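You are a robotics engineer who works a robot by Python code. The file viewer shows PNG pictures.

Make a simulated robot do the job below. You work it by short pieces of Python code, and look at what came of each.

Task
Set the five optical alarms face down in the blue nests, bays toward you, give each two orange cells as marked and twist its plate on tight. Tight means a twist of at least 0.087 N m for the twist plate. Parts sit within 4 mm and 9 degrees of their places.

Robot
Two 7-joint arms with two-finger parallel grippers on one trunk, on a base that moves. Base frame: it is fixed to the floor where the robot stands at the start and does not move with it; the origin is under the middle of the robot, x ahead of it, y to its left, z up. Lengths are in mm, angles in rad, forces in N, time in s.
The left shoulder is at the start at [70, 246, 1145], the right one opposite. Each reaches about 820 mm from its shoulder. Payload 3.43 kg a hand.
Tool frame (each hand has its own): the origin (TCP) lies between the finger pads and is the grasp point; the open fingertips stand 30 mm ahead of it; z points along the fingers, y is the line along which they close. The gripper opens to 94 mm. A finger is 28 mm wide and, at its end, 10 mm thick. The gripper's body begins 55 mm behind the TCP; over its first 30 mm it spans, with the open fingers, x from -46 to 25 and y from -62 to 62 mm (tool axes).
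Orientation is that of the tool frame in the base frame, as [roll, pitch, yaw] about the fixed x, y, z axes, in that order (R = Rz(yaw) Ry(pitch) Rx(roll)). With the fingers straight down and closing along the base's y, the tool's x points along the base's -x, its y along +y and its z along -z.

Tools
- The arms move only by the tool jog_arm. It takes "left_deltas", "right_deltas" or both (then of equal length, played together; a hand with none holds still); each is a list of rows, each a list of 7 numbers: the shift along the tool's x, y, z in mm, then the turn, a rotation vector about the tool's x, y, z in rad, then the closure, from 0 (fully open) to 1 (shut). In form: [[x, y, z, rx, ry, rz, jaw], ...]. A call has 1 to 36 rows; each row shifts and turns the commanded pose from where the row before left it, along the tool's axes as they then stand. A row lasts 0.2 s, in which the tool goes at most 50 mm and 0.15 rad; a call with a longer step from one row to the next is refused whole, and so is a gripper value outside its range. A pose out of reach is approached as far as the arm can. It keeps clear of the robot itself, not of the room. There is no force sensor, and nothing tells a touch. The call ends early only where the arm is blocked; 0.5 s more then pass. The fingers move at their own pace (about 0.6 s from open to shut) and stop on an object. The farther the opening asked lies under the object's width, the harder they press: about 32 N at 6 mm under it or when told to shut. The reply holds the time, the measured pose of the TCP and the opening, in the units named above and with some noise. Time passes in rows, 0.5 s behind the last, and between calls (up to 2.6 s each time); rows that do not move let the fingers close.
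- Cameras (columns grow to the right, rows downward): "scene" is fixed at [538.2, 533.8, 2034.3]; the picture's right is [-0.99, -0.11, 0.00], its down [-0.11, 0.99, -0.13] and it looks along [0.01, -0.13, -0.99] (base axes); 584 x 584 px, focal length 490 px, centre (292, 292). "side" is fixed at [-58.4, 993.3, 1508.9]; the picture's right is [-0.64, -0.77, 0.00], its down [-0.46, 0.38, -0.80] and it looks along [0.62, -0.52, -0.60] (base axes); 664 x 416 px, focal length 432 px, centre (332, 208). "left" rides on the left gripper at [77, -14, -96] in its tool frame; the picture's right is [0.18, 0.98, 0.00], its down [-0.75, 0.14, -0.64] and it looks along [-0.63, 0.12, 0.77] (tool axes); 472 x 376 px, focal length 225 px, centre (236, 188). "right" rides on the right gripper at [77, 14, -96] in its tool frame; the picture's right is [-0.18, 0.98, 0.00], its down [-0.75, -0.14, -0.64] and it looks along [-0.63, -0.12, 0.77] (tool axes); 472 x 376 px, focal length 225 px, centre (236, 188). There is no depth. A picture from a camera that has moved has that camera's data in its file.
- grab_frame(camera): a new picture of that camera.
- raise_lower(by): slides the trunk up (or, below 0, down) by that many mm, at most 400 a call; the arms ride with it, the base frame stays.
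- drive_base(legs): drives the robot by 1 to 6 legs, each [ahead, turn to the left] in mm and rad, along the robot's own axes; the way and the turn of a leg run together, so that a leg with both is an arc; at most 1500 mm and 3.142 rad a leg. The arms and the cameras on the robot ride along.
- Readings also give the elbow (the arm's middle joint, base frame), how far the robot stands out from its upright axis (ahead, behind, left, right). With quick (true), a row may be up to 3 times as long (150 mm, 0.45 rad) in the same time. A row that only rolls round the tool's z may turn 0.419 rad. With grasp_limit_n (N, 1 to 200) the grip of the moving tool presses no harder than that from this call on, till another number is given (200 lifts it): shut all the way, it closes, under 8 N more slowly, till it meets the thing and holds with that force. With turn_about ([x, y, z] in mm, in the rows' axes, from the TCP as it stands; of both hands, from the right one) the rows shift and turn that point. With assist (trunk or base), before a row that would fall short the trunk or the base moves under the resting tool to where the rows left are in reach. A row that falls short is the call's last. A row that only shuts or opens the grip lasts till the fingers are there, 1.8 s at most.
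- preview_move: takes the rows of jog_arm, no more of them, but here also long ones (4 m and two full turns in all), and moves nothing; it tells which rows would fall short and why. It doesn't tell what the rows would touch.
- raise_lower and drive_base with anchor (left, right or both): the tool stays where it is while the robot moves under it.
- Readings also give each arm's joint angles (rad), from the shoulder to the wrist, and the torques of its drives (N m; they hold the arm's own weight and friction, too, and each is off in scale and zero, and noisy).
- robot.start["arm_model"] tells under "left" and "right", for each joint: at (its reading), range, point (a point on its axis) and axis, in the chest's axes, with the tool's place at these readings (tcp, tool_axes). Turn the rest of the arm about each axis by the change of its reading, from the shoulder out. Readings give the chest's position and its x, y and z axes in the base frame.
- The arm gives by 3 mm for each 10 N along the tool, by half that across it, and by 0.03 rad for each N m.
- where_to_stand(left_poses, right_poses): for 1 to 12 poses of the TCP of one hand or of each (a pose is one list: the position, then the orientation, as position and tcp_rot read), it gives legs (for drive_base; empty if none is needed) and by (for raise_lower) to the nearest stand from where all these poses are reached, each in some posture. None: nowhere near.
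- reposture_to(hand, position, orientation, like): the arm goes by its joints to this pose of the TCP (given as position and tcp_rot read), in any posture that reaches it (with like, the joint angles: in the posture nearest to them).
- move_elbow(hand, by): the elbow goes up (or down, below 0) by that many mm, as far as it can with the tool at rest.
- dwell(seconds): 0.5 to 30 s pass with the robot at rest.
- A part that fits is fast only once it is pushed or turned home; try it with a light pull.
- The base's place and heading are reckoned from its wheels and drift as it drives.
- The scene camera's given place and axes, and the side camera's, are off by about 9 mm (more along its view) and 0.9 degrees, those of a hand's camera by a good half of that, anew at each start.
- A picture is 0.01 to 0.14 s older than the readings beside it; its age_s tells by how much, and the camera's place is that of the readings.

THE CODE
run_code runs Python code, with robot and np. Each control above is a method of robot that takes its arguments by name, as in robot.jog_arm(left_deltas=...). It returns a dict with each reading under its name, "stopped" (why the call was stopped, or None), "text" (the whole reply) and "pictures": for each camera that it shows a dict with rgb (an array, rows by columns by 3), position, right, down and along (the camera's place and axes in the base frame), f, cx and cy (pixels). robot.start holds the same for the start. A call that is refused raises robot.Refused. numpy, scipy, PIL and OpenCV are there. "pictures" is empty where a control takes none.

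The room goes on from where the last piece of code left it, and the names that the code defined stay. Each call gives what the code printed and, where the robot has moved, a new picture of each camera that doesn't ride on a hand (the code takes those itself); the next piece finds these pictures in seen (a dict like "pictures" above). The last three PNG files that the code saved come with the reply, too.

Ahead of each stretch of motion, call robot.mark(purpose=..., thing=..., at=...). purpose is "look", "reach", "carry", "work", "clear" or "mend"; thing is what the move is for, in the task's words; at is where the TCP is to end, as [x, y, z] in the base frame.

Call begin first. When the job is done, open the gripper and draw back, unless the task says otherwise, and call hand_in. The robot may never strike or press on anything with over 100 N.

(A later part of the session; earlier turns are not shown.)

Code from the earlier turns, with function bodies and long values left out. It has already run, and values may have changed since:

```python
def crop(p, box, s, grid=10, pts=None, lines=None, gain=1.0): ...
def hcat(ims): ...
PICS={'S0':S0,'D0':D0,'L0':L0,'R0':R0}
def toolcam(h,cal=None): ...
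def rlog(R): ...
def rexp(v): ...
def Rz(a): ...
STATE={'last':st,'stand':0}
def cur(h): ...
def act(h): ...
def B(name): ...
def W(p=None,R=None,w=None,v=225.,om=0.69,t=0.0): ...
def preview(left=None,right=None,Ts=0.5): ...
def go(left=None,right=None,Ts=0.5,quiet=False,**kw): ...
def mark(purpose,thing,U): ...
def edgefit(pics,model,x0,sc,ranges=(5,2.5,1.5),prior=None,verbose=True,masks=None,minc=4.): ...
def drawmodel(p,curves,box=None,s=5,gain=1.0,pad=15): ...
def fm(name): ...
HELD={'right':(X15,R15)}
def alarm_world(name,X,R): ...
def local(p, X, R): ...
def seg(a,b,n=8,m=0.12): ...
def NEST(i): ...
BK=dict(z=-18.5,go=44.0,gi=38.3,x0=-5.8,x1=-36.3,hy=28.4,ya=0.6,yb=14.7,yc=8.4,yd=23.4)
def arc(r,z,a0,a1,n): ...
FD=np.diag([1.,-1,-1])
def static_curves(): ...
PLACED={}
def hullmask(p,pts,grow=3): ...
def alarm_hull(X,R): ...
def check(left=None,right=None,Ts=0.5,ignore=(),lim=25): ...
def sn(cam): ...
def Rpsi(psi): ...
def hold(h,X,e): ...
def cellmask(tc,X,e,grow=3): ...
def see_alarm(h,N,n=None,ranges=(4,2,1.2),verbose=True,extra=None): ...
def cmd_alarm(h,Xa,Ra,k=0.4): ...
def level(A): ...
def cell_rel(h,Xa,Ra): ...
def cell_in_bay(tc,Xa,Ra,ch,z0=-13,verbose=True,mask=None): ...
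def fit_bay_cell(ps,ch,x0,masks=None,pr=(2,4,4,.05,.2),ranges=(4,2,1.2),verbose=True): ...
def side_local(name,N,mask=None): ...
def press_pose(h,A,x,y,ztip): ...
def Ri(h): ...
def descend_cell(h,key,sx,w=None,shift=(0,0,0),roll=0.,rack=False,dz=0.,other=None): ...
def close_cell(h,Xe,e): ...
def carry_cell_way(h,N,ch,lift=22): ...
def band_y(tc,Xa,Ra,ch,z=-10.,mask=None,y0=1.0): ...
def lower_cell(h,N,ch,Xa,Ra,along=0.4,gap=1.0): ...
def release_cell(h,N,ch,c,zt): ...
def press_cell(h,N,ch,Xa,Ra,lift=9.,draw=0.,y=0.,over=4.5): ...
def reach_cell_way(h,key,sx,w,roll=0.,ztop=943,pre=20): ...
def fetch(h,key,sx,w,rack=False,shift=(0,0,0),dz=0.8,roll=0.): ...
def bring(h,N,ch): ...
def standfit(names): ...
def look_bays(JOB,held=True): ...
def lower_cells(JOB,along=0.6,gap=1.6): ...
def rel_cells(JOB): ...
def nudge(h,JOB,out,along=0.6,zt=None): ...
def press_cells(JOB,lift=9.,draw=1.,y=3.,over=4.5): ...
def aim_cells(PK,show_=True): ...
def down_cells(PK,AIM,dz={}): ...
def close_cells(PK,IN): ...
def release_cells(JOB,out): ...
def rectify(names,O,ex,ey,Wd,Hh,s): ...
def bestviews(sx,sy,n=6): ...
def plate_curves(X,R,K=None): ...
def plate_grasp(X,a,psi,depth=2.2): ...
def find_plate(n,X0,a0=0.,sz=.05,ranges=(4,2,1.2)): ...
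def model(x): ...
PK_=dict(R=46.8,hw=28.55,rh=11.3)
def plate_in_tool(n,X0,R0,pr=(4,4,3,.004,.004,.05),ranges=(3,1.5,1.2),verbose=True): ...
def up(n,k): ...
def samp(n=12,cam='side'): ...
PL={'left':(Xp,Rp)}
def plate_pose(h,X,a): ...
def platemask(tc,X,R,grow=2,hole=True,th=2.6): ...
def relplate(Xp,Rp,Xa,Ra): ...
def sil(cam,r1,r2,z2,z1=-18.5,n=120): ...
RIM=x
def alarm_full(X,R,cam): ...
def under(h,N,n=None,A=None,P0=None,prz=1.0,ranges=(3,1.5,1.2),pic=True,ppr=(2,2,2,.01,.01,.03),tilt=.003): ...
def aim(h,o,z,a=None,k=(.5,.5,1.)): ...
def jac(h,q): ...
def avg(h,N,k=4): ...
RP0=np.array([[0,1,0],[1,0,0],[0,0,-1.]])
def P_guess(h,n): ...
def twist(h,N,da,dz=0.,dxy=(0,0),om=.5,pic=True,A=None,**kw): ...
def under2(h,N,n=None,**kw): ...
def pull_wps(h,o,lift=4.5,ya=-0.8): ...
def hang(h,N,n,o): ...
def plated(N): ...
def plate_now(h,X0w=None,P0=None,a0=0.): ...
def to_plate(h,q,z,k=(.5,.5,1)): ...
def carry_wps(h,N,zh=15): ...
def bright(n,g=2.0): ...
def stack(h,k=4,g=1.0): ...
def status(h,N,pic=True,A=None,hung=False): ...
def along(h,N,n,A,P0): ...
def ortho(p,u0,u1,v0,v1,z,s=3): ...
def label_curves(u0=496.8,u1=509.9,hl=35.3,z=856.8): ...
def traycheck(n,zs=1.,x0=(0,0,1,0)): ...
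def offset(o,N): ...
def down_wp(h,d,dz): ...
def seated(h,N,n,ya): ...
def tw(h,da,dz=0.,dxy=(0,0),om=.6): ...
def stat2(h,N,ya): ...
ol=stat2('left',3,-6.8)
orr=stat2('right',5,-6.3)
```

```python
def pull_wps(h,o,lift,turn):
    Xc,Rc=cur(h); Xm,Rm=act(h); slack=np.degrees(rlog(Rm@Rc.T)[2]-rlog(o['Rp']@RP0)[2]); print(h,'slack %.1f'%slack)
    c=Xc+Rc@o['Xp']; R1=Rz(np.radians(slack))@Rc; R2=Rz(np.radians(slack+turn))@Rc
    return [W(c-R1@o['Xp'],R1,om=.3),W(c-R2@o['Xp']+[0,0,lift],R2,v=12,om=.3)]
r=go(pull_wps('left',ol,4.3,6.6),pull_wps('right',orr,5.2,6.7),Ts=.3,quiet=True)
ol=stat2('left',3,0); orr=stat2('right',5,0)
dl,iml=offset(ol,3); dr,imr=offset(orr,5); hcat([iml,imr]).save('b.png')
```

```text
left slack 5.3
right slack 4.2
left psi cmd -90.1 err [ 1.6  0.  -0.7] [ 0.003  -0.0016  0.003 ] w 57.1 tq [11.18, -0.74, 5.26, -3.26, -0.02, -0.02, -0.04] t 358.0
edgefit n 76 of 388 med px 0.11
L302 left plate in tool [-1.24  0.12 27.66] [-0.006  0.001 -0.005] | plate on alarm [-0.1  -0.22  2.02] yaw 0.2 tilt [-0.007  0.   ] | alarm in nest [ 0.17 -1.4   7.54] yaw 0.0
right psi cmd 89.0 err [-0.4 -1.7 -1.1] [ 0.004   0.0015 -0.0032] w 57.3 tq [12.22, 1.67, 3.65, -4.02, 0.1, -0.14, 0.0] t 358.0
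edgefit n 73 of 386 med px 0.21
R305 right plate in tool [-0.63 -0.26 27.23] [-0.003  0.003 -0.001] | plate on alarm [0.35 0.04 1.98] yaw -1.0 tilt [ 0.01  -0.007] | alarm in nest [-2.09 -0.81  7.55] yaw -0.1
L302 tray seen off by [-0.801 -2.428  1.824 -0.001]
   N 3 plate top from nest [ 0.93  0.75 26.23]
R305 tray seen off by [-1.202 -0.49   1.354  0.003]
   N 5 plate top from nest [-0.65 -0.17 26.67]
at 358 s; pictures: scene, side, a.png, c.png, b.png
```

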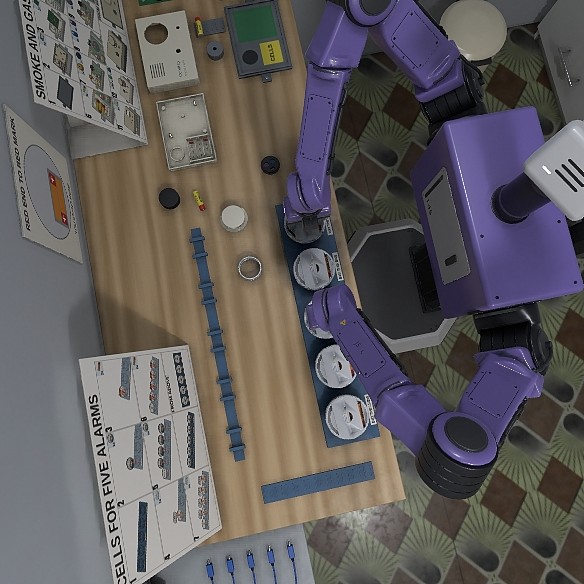

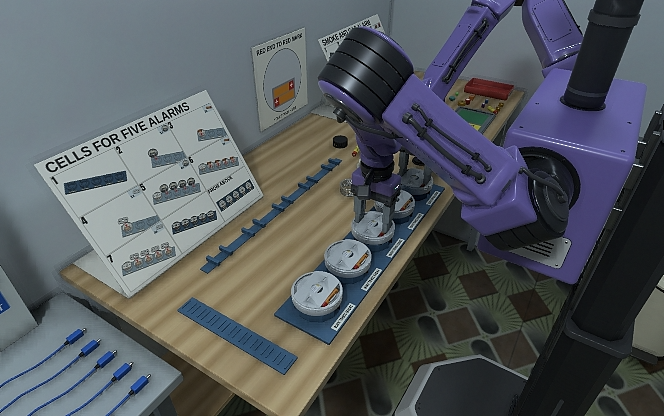

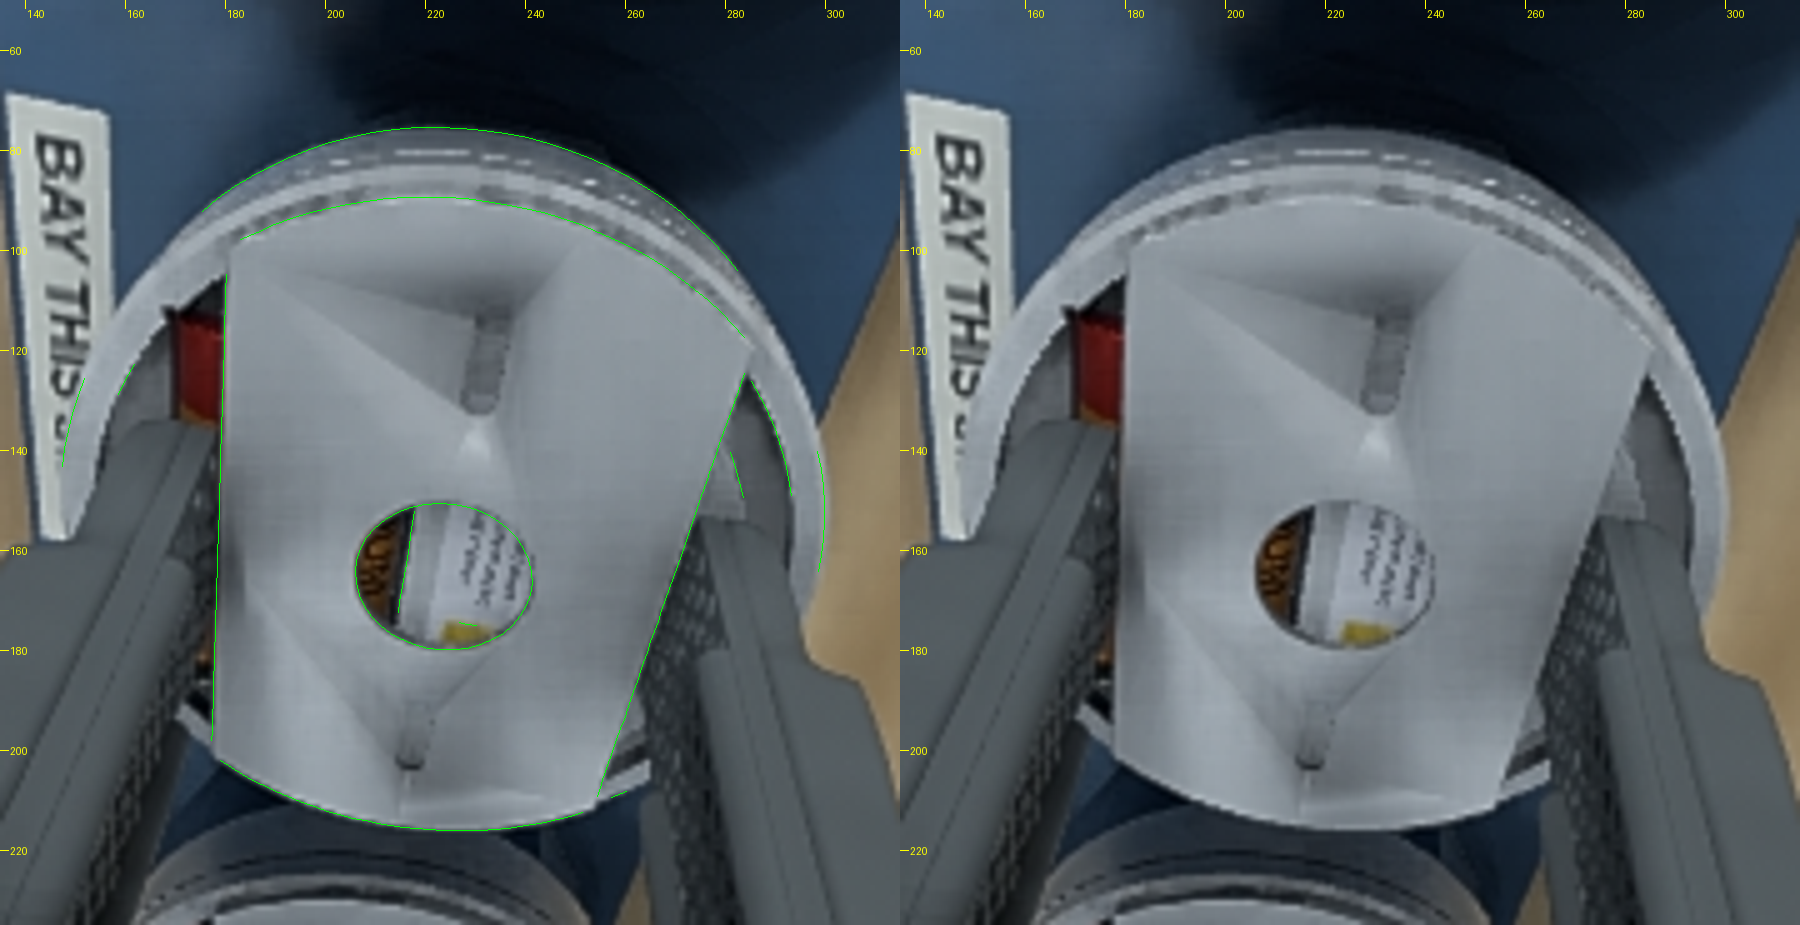

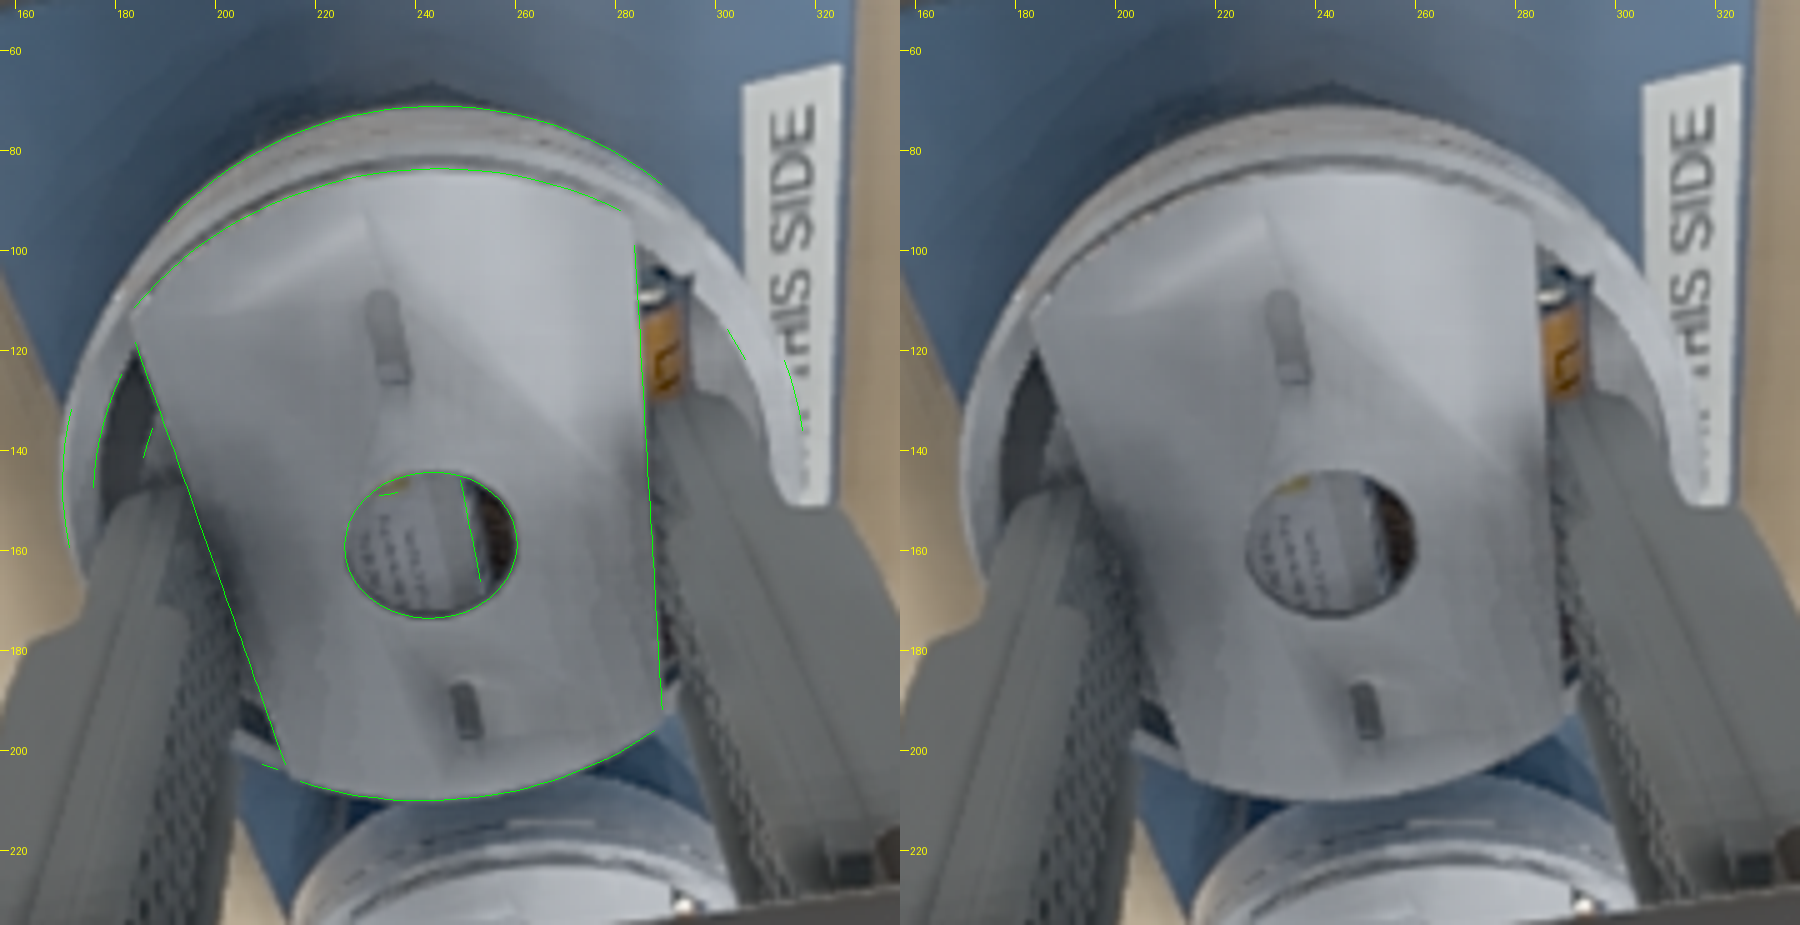

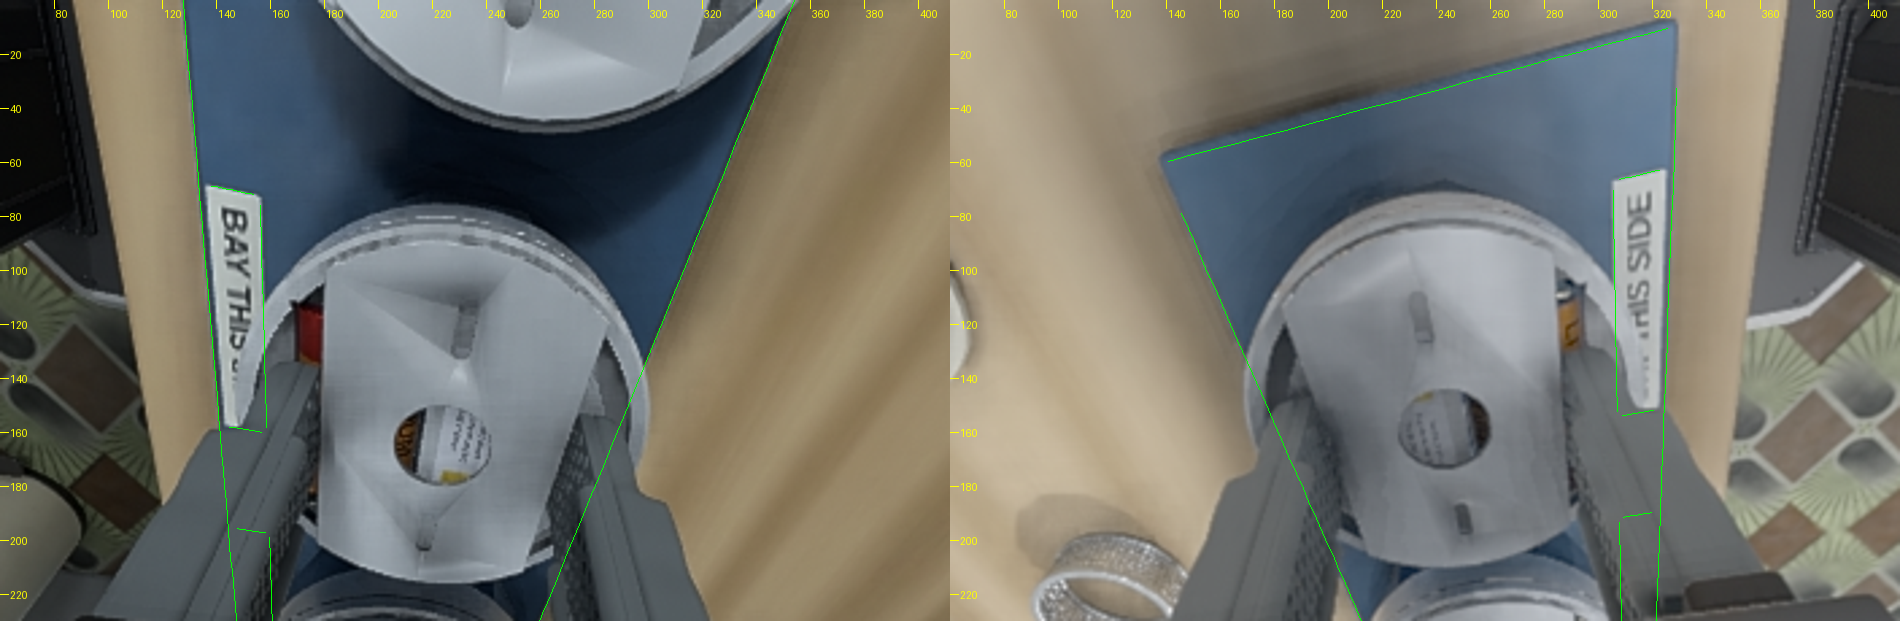

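```python
wl=down_wp('left',dl+[.4,0,0],-3.5); wr=down_wp('right',dr+[.5,0,0],-2.9)
r=go(wl,wr,Ts=.3,quiet=True)
ol=stat2('left',3,0); orr=stat2('right',5,0)
dl,iml=offset(ol,3); dr,imr=offset(orr,5); hcat([iml,imr]).save('b.png')
```

```text
left psi cmd -90.1 err [ 1.5 -1.2  1. ] [ 0.001  -0.0016  0.003 ] w 57.1 tq [10.13, -1.0, 4.38, -2.42, 0.11, -0.13, 0.0] t 359.2
edgefit n 78 of 388 med px 0.13
L306 left plate in tool [-1.3   0.12 27.64] [-0.007  0.002 -0.004] | plate on alarm [-0.11 -0.31  1.82] yaw 0.1 tilt [-0.008  0.001] | alarm in nest [ 0.15 -3.12  5.62] yaw 0.1
right psi cmd 89.0 err [ 0.8 -0.1 -0.8] [ 0.004   0.0015 -0.0032] w 57.3 tq [11.42, 0.83, 3.83, -3.93, -0.05, 0.05, 0.0] t 359.2
edgefit n 74 of 386 med px 0.21
R309 right plate in tool [-0.63 -0.26 27.24] [-0.003  0.002 -0.001] | plate on alarm [0.31 0.06 1.91] yaw -1.7 tilt [ 0.009 -0.007] | alarm in nest [-1.56 -1.11  5.56] yaw 0.6
L306 tray seen off by [ 0.011 -3.484  2.48   0.001]
   N 3 plate top from nest [ 0.04 -0.01 23.46]
R309 tray seen off by [-0.741 -1.609  1.128  0.001]
   N 5 plate top from nest [-0.62  0.69 24.84]
at 359 s; pictures: scene, side, a.png, c.png, b.png
```

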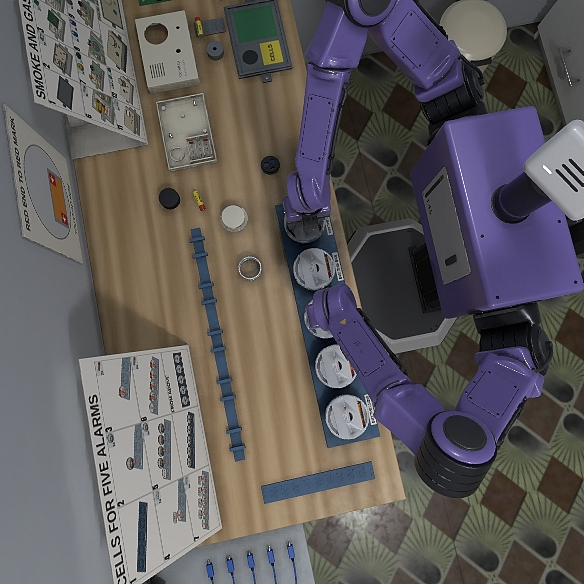

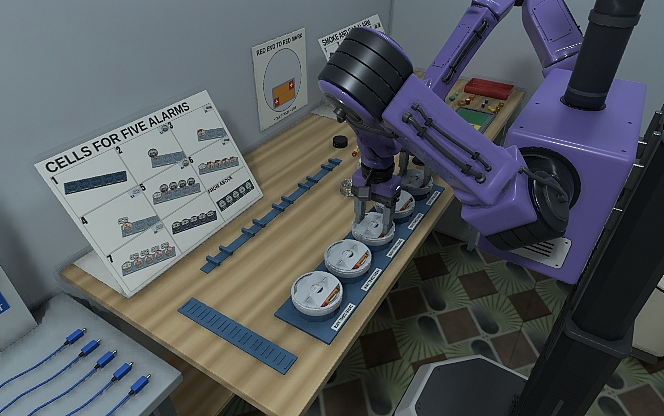

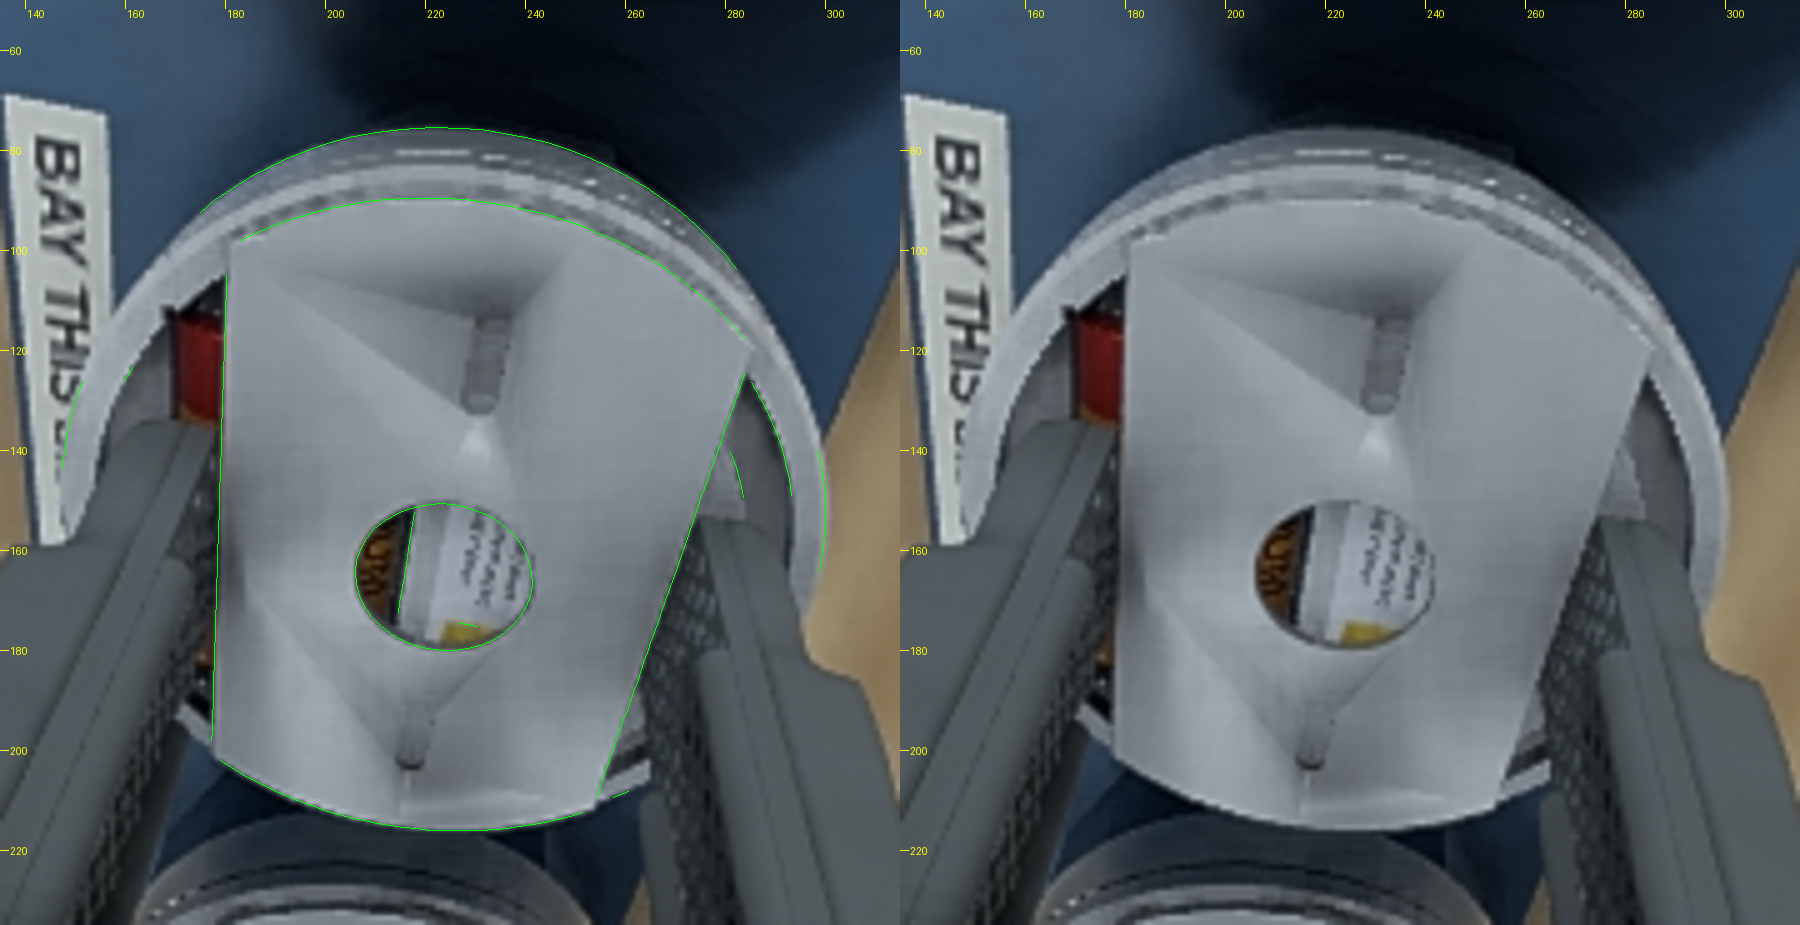

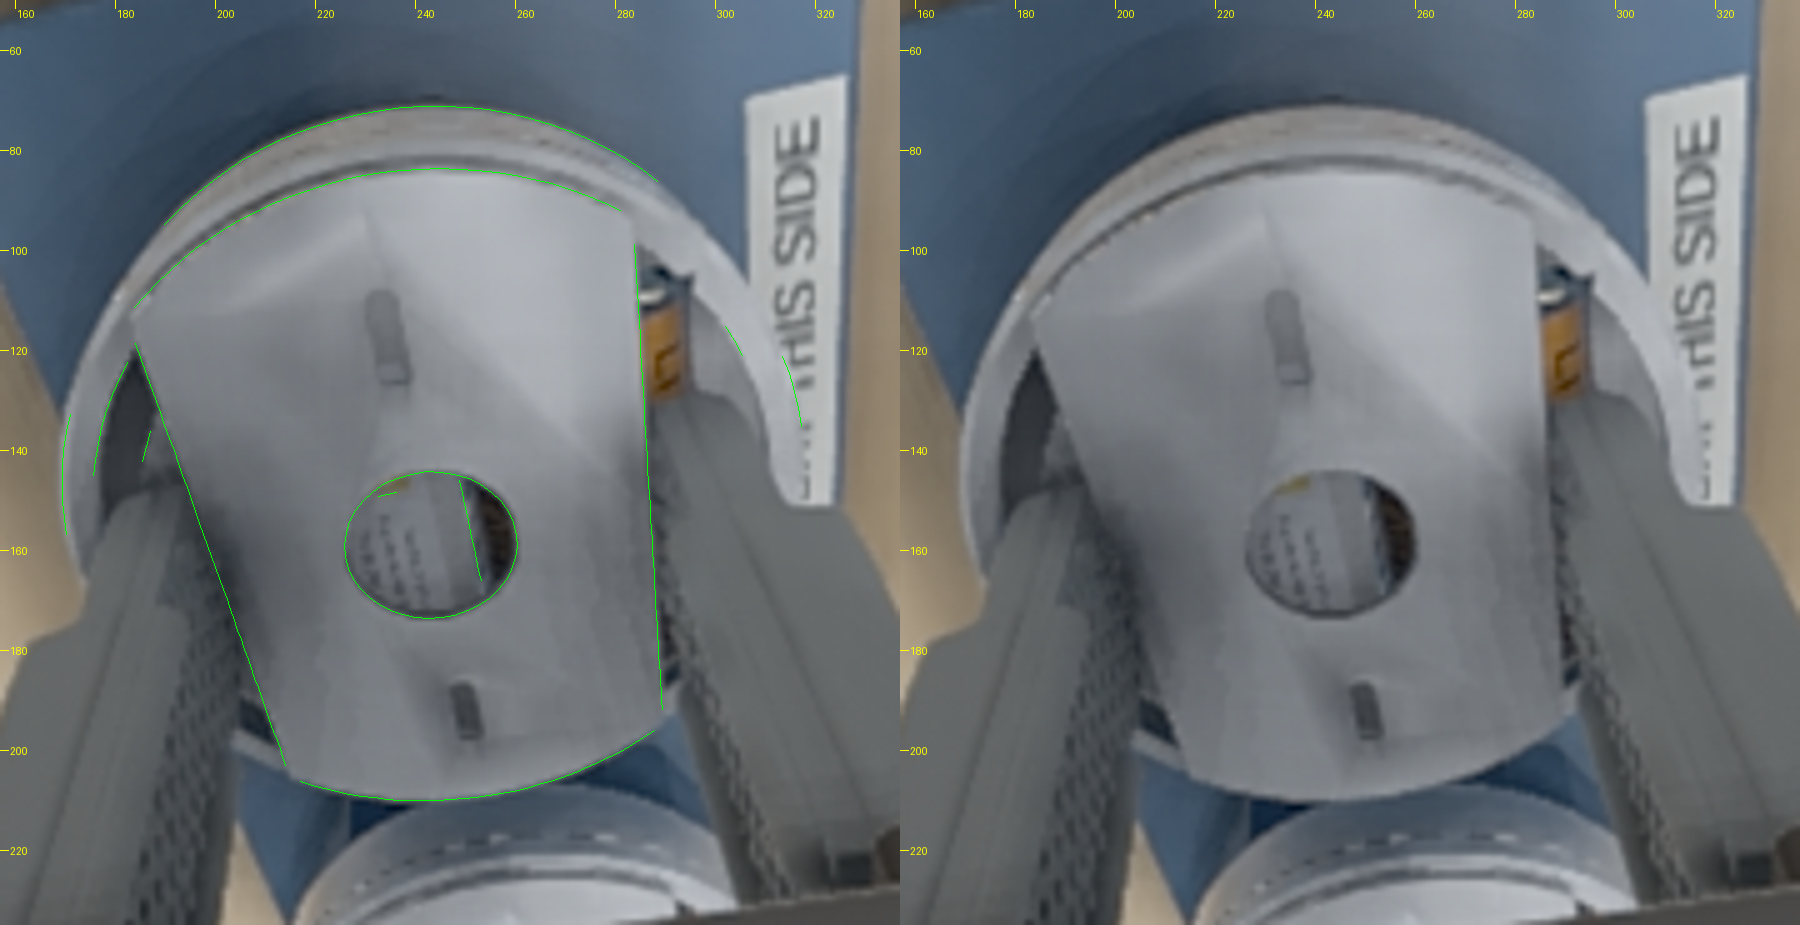

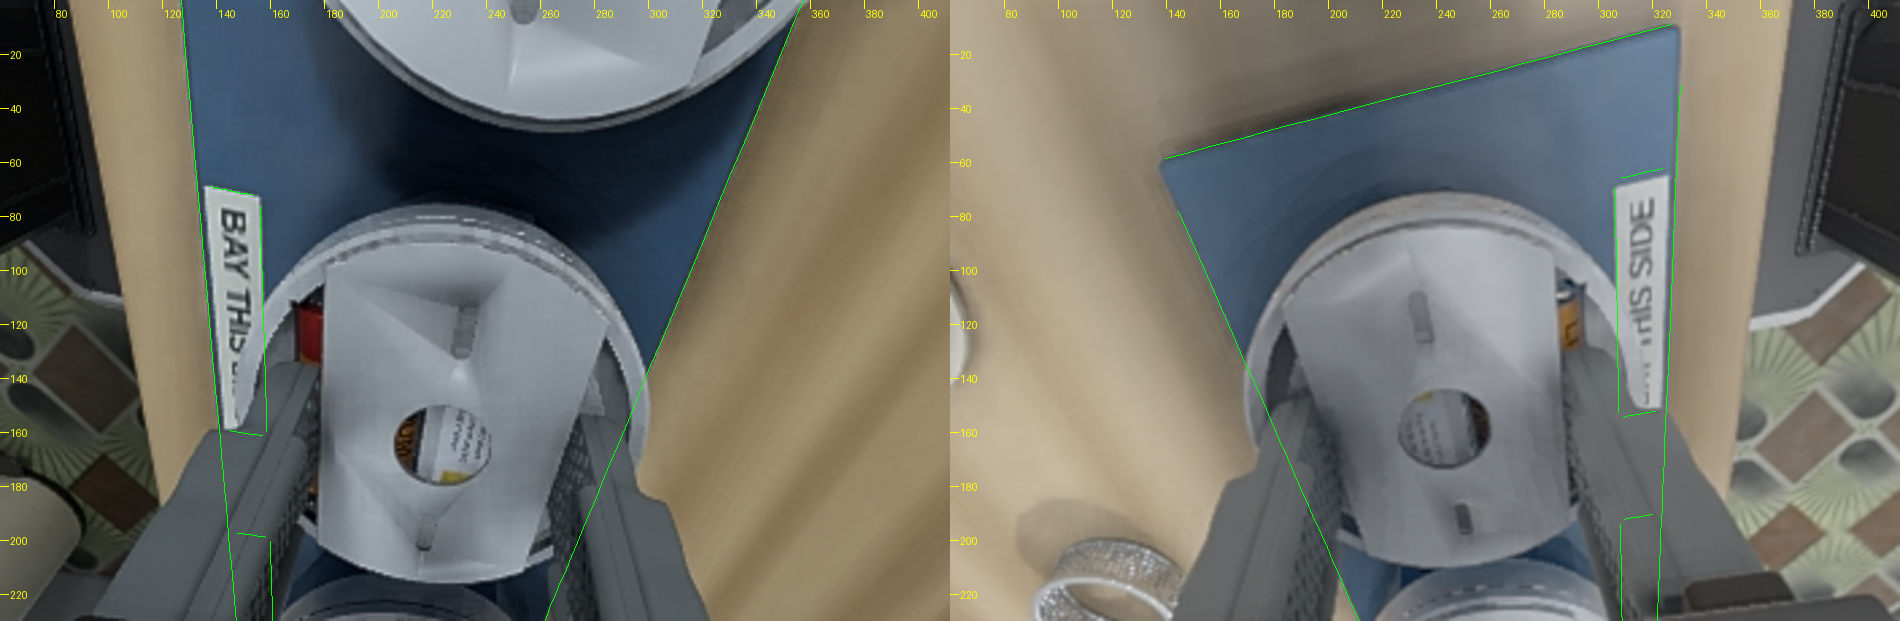

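```python
Xl0,Xr0=cur('left')[0],cur('right')[0]
Fl=np.array([555,490,1060.]); Fr=np.array([555,5,1060.])
mark('clear','twist plate',Fl)
r=go([W(Xl0+[0,0,1.6],w=63,t=.1),W(t=.2)],[W(Xr0+[0,0,1.0],w=63,t=.1),W(t=.2)],Ts=.1,quiet=True)
HELD['left']=HELD['right']=None
PLACED[3]=(NEST(3)+[0,-2.8,4.6],FD.copy()); PLACED[5]=(NEST(5)+[-1.5,-.8,4.8],FD.copy()); plated(3); plated(5)
ql=plate_now('left',P0=PL['left']); qr=plate_now('right',P0=PL['right']); offset(ql,3); offset(qr,5)
wl=[W(Xl0+[0,0,35],w=70,v=110),W(Fl,Rpsi(-90),w=94,v=220)]
wr=[W(Xr0+[0,0,35],w=70,v=110),W(Fr,Rpsi(90),w=94,v=130)]
check(wl,wr); r=preview(wl,wr)
```

```text
L310 left plate in tool [-1.55  1.47 28.09] [-0.007  0.001 -0.   ] w 63.1
R311 right plate in tool [-0.6   0.07 28.52] [-0.004  0.006 -0.003] w 63.3
L310 tray seen off by [-0.929 -2.315  0.763  0.   ]
   N 3 plate top from nest [ 0.67  0.04 23.36]
R311 tray seen off by [-2.106 -1.715  1.415  0.   ]
   N 5 plate top from nest [-0.59  0.58 24.33]
rows 10 
  l-placed3: 0:5 1:16 
  r-placed5: 0:6 1:19
10 rows: every row is in reach
at 360 s; pictures: scene, side
```

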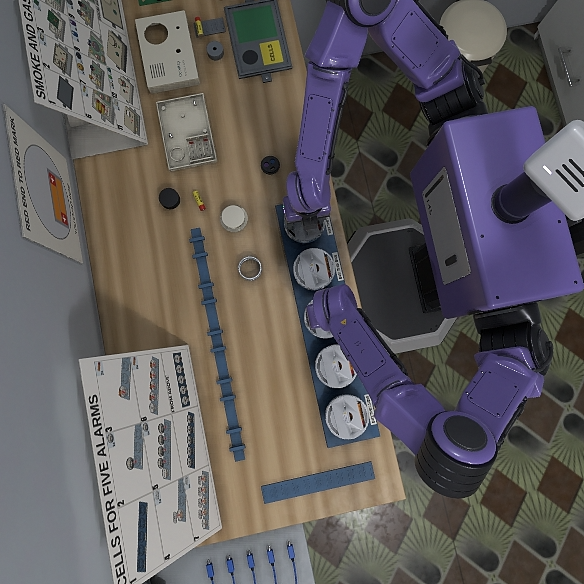

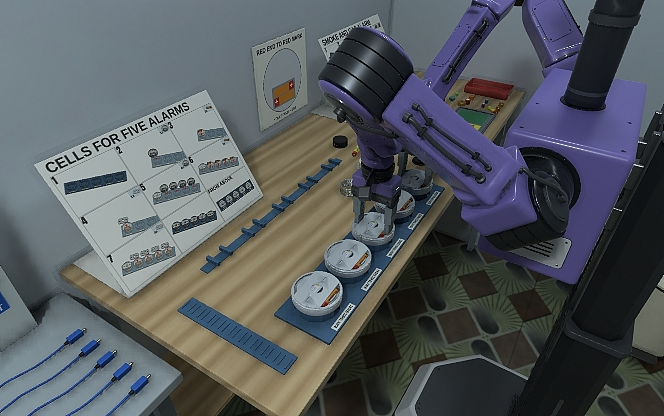

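```python
Fl=np.array([555,505,1060.]); Fr=np.array([555,30,1060.])
mark('clear','twist plate',Fl)
wl=[W(Xl0+[0,0,35],w=70,v=110),W(Fl,Rpsi(-90),w=94,v=220)]
wr=[W(Xr0+[0,0,35],w=70,v=110),W(Fr,Rpsi(90),w=94,v=110)]
r=preview(wl,wr); assert 'every row' in r['text']
r=go(wl,wr)
nl=stack('left',3,1.2); nr=stack('right',3,1.5); ns=sn('scene'); nd=sn('side')
hcat([crop(PICS[nl],(100,0,372,260),3.6,0),crop(PICS[nr],(100,0,372,260),3.6,0)]).save('a.png')
hcat([crop(PICS[ns],(260,190,400,460),4,0),crop(PICS[nd],(265,160,465,350),5.6,0)]).save('b.png')
```

```text
10 rows: every row is in reach
left bench [ 558.1  505.4 1057. ] err [ 3.1  0.4 -3. ] [-0.002  0.002 -0.005] w 93.9 q [ 2.76  1.56  0.71  2.27 -0.51 -2.28  0.01] elb [ 305.  708. 1162.]
right bench [ 555.3   28.6 1059.4] err [ 0.3 -1.4 -0.6] [ 0.002  0.006 -0.002] w 92.4 q [ 2.75  0.61  0.72  2.23 -0.41 -1.35 -0.18] elb [ 372. -227. 1370.]
t 362.8 stopped None chest [132.6, 223.2, 1148.4]
at 363 s; pictures: scene, side, a.png, b.png
```

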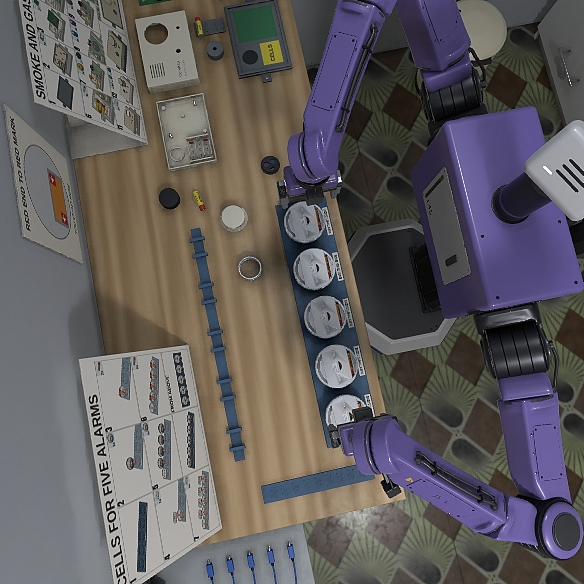

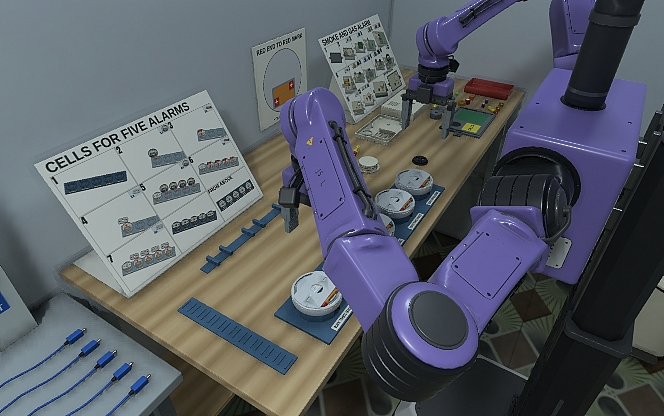

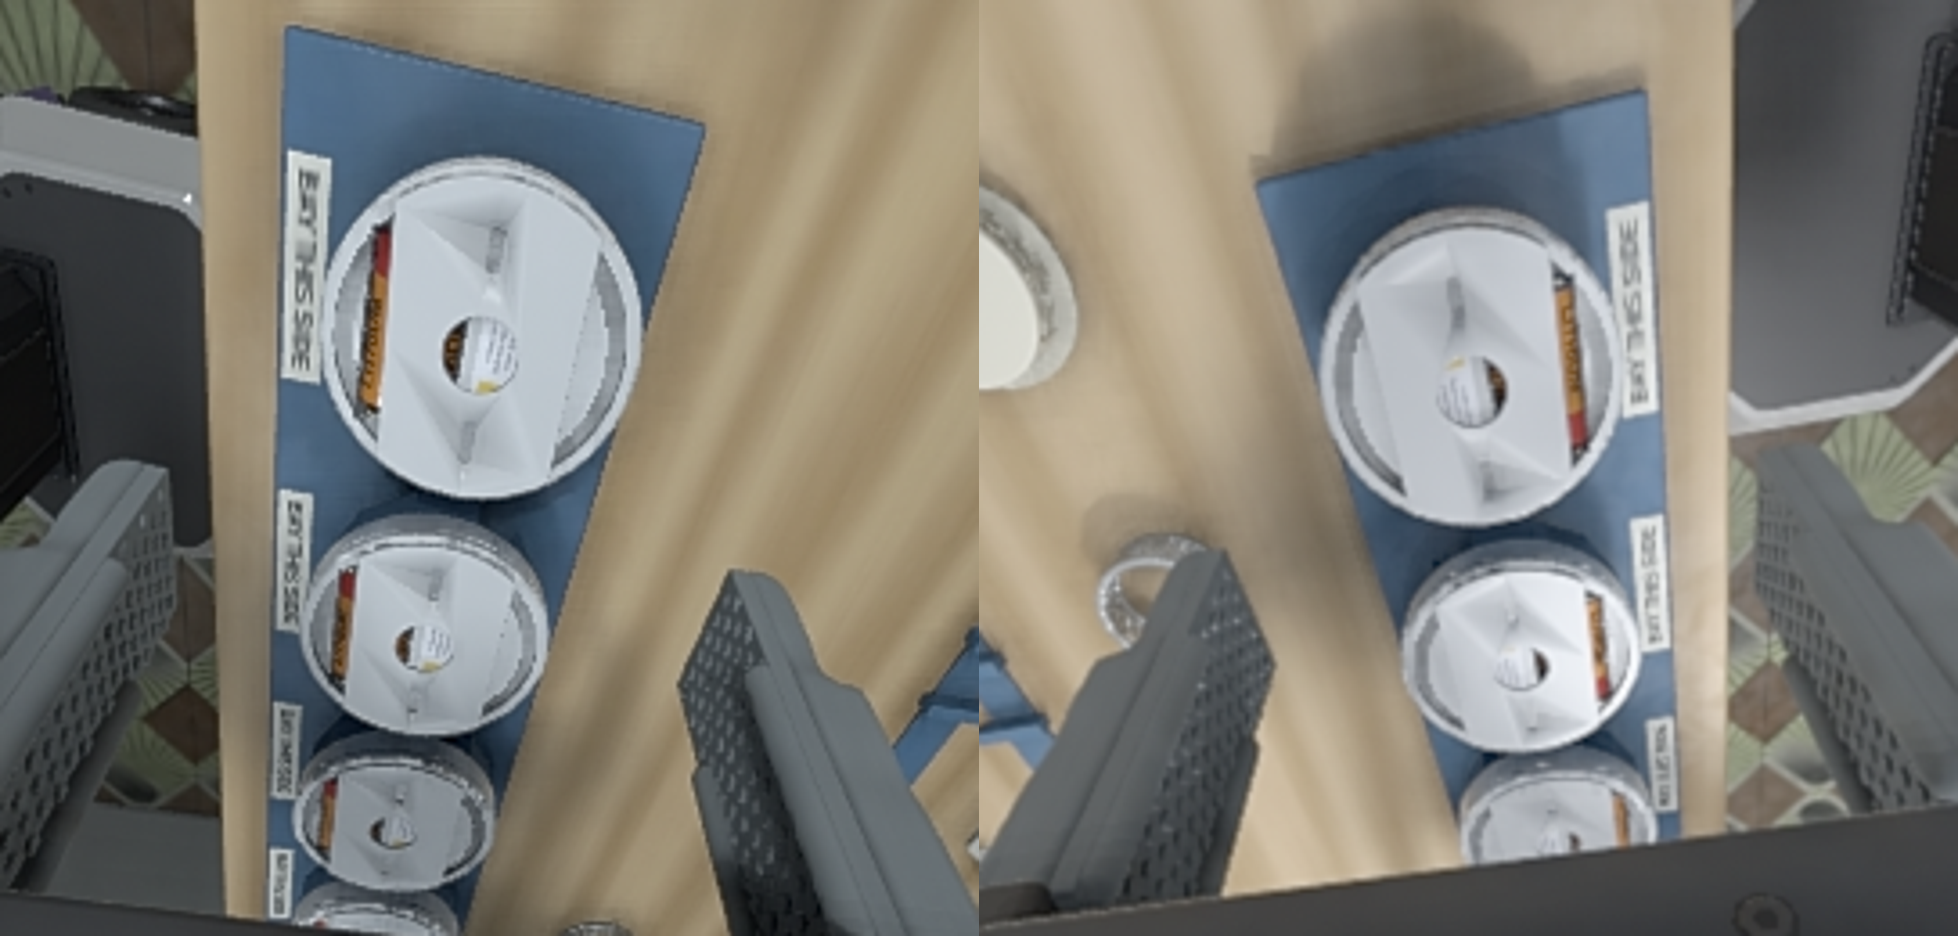

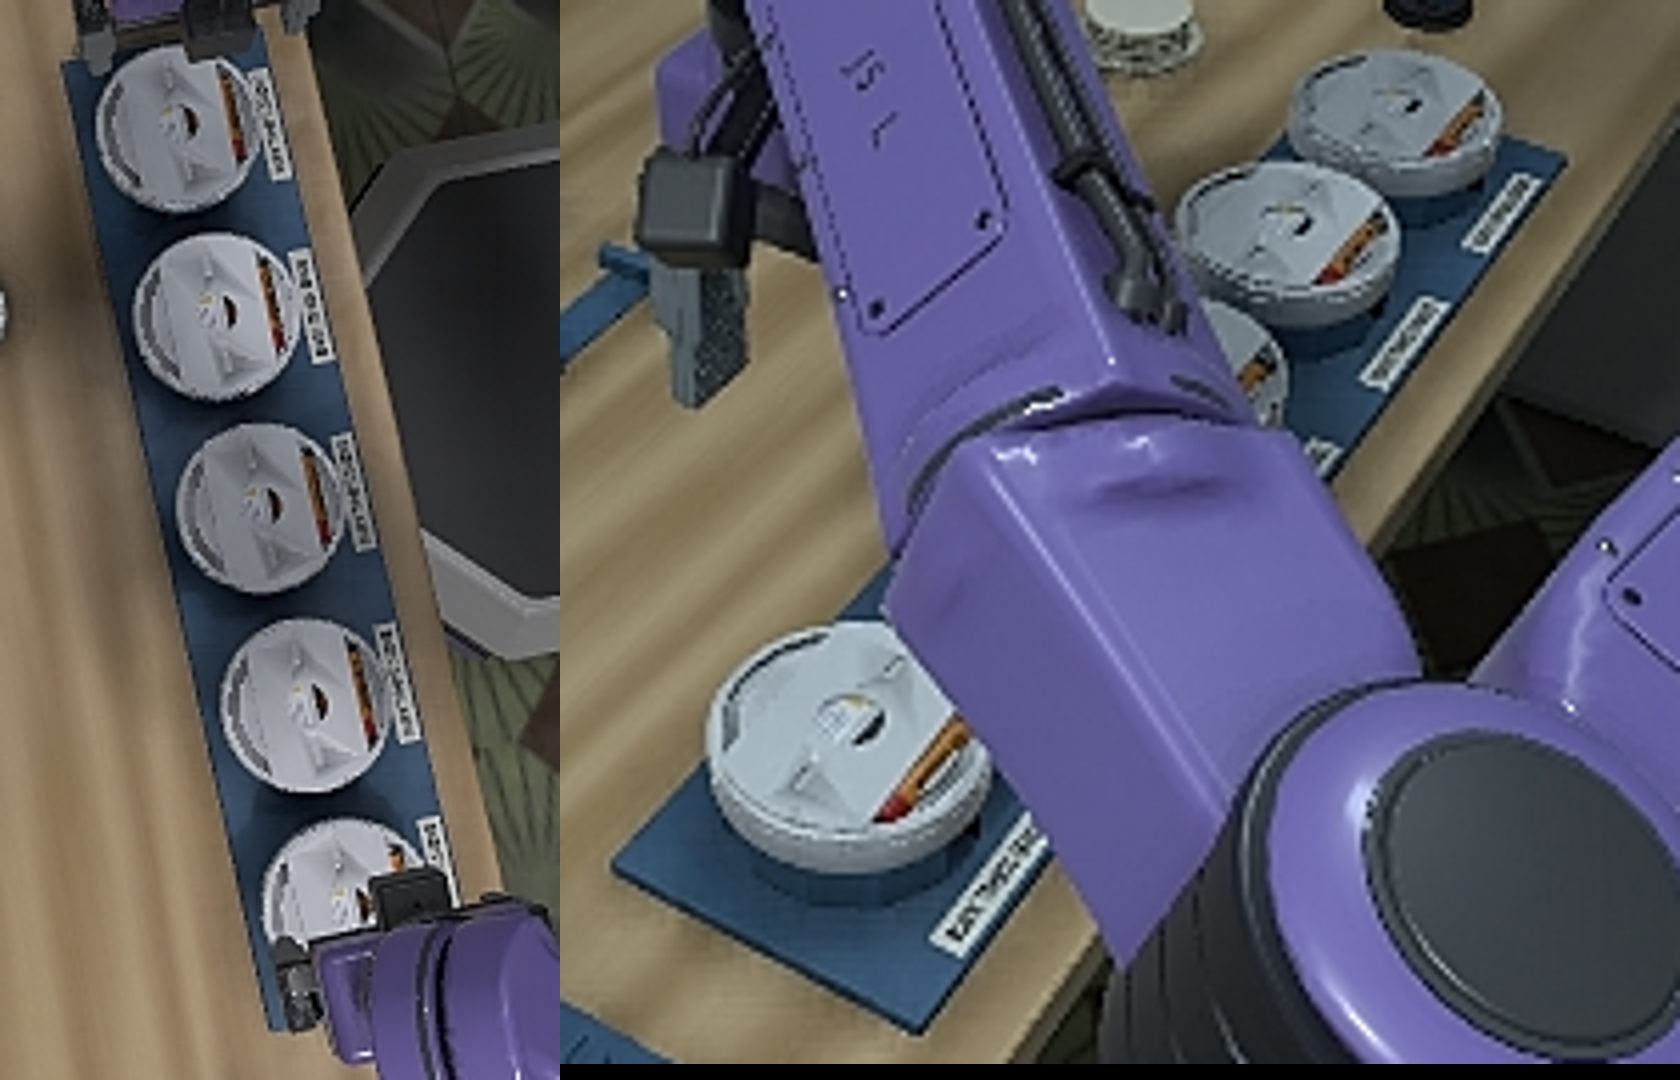

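```python
def final(n,Ns):
    p=B(n); p['rgb']=PICS[n]['rgb']; m0=fm(n)>0; m=m0.copy()
    for k in range(1,6): m=m|(hullmask(p,alarm_hull(NEST(k)+[0,0,4.6],FD))>0)
    cs=static_curves()[-4:]+label_curves(); cs=[(c[0][((c[0]-p['position'])@p['along']>40)&(np.linalg.norm(c[0]-p['position'],axis=1)<480)],)+tuple(c[1:]) for c in cs]; cs=[c for c in cs if len(c[0])>2]
    c0=np.mean([NEST(k) for k in Ns],0); T=lambda x,P:(P-c0)@rexp(x[3:]).T+c0+x[:3]
    x=edgefit([p],lambda x:[(T(x,c[0]),)+tuple(c[1:]) for c in cs],[-1,-1.5,1,0,0,0],[1,1,1,.01,.01,.01],masks=[m],ranges=(4,2,1.2),prior=np.array([4,4,3,.005,.005,.01]),minc=3)
    print(n,'tray',np.round(x,3)); Rt=rexp(x[3:]); q=local(p,c0+x[:3]-Rt@c0,Rt); q['rgb']=p['rgb']; draw=[c[0] for c in cs]
    for N in Ns:
        X0=NEST(N)+[0,0,3.7]; cam=FD.T@(q['position']-X0)
        def model(y):
            X=X0+y[:3]; R=Rz(y[3])@FD; f=lambda P:X+P@R.T; z=BK['z']
            c=[(f(P),'rgb',0) for P in sil(cam,*RIM)]+[(f(arc(BK['go'],z,a-24,a+24,20)),'white',0) for a in(0,180)]+[(f(seg([BK['x1'],-22,z],[BK['x1'],22,z],20)),'rgb',0)]
            pc=plate_curves(X+[0,0,20.0],Rz(y[4])); return c+pc[:2]+pc[4:]
        y=edgefit([q],model,[0,0,0,0,0.03 if N==1 else 0],[1,1,1,.02,.02],masks=[m0],ranges=(3,1.5,1.0),prior=np.array([4,4,.5,.05,.05]),verbose=False)
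        print('  alarm',N,'off by u,v,z',np.round(y[:3],1),'alarm yaw %.1f plate yaw %.1f'%tuple(np.degrees(y[3:]))); draw+=[c[0] for c in model(y)]
    return drawmodel(q,draw,box=(130,0,340,260),s=4.5)
hcat([final(nl,(1,2,3)),final(nr,(5,4))]).save('a.png')
s0=robot.start['pictures']['scene']['rgb']; s1=PICS[ns]['rgb']
hcat([crop(s0,(100,0,420,520),3,0),crop(s1,(100,0,420,520),3,0)]).save('b.png')
```

```text
edgefit n 154 of 250 med px 0.14
L314 tray [-0.051 -2.185  2.231  0.006  0.003 -0.   ]
  alarm 1 off by u,v,z [ 1.3 -1.  -1.5] alarm yaw 3.1 plate yaw 1.7
  alarm 2 off by u,v,z [-0.1  0.2 -0.4] alarm yaw -3.2 plate yaw -0.2
  alarm 3 off by u,v,z [0.8 1.4 0.3] alarm yaw -0.3 plate yaw 0.1
edgefit n 159 of 244 med px 0.2
R317 tray [-1.359 -2.25   2.805 -0.002  0.011 -0.001]
  alarm 5 off by u,v,z [-1.2 -0.1  0.3] alarm yaw 4.5 plate yaw -1.1
  alarm 4 off by u,v,z [ 0.6 -1.2  1.1] alarm yaw 4.2 plate yaw -0.8
at 363 s; pictures: a.png, b.png
```

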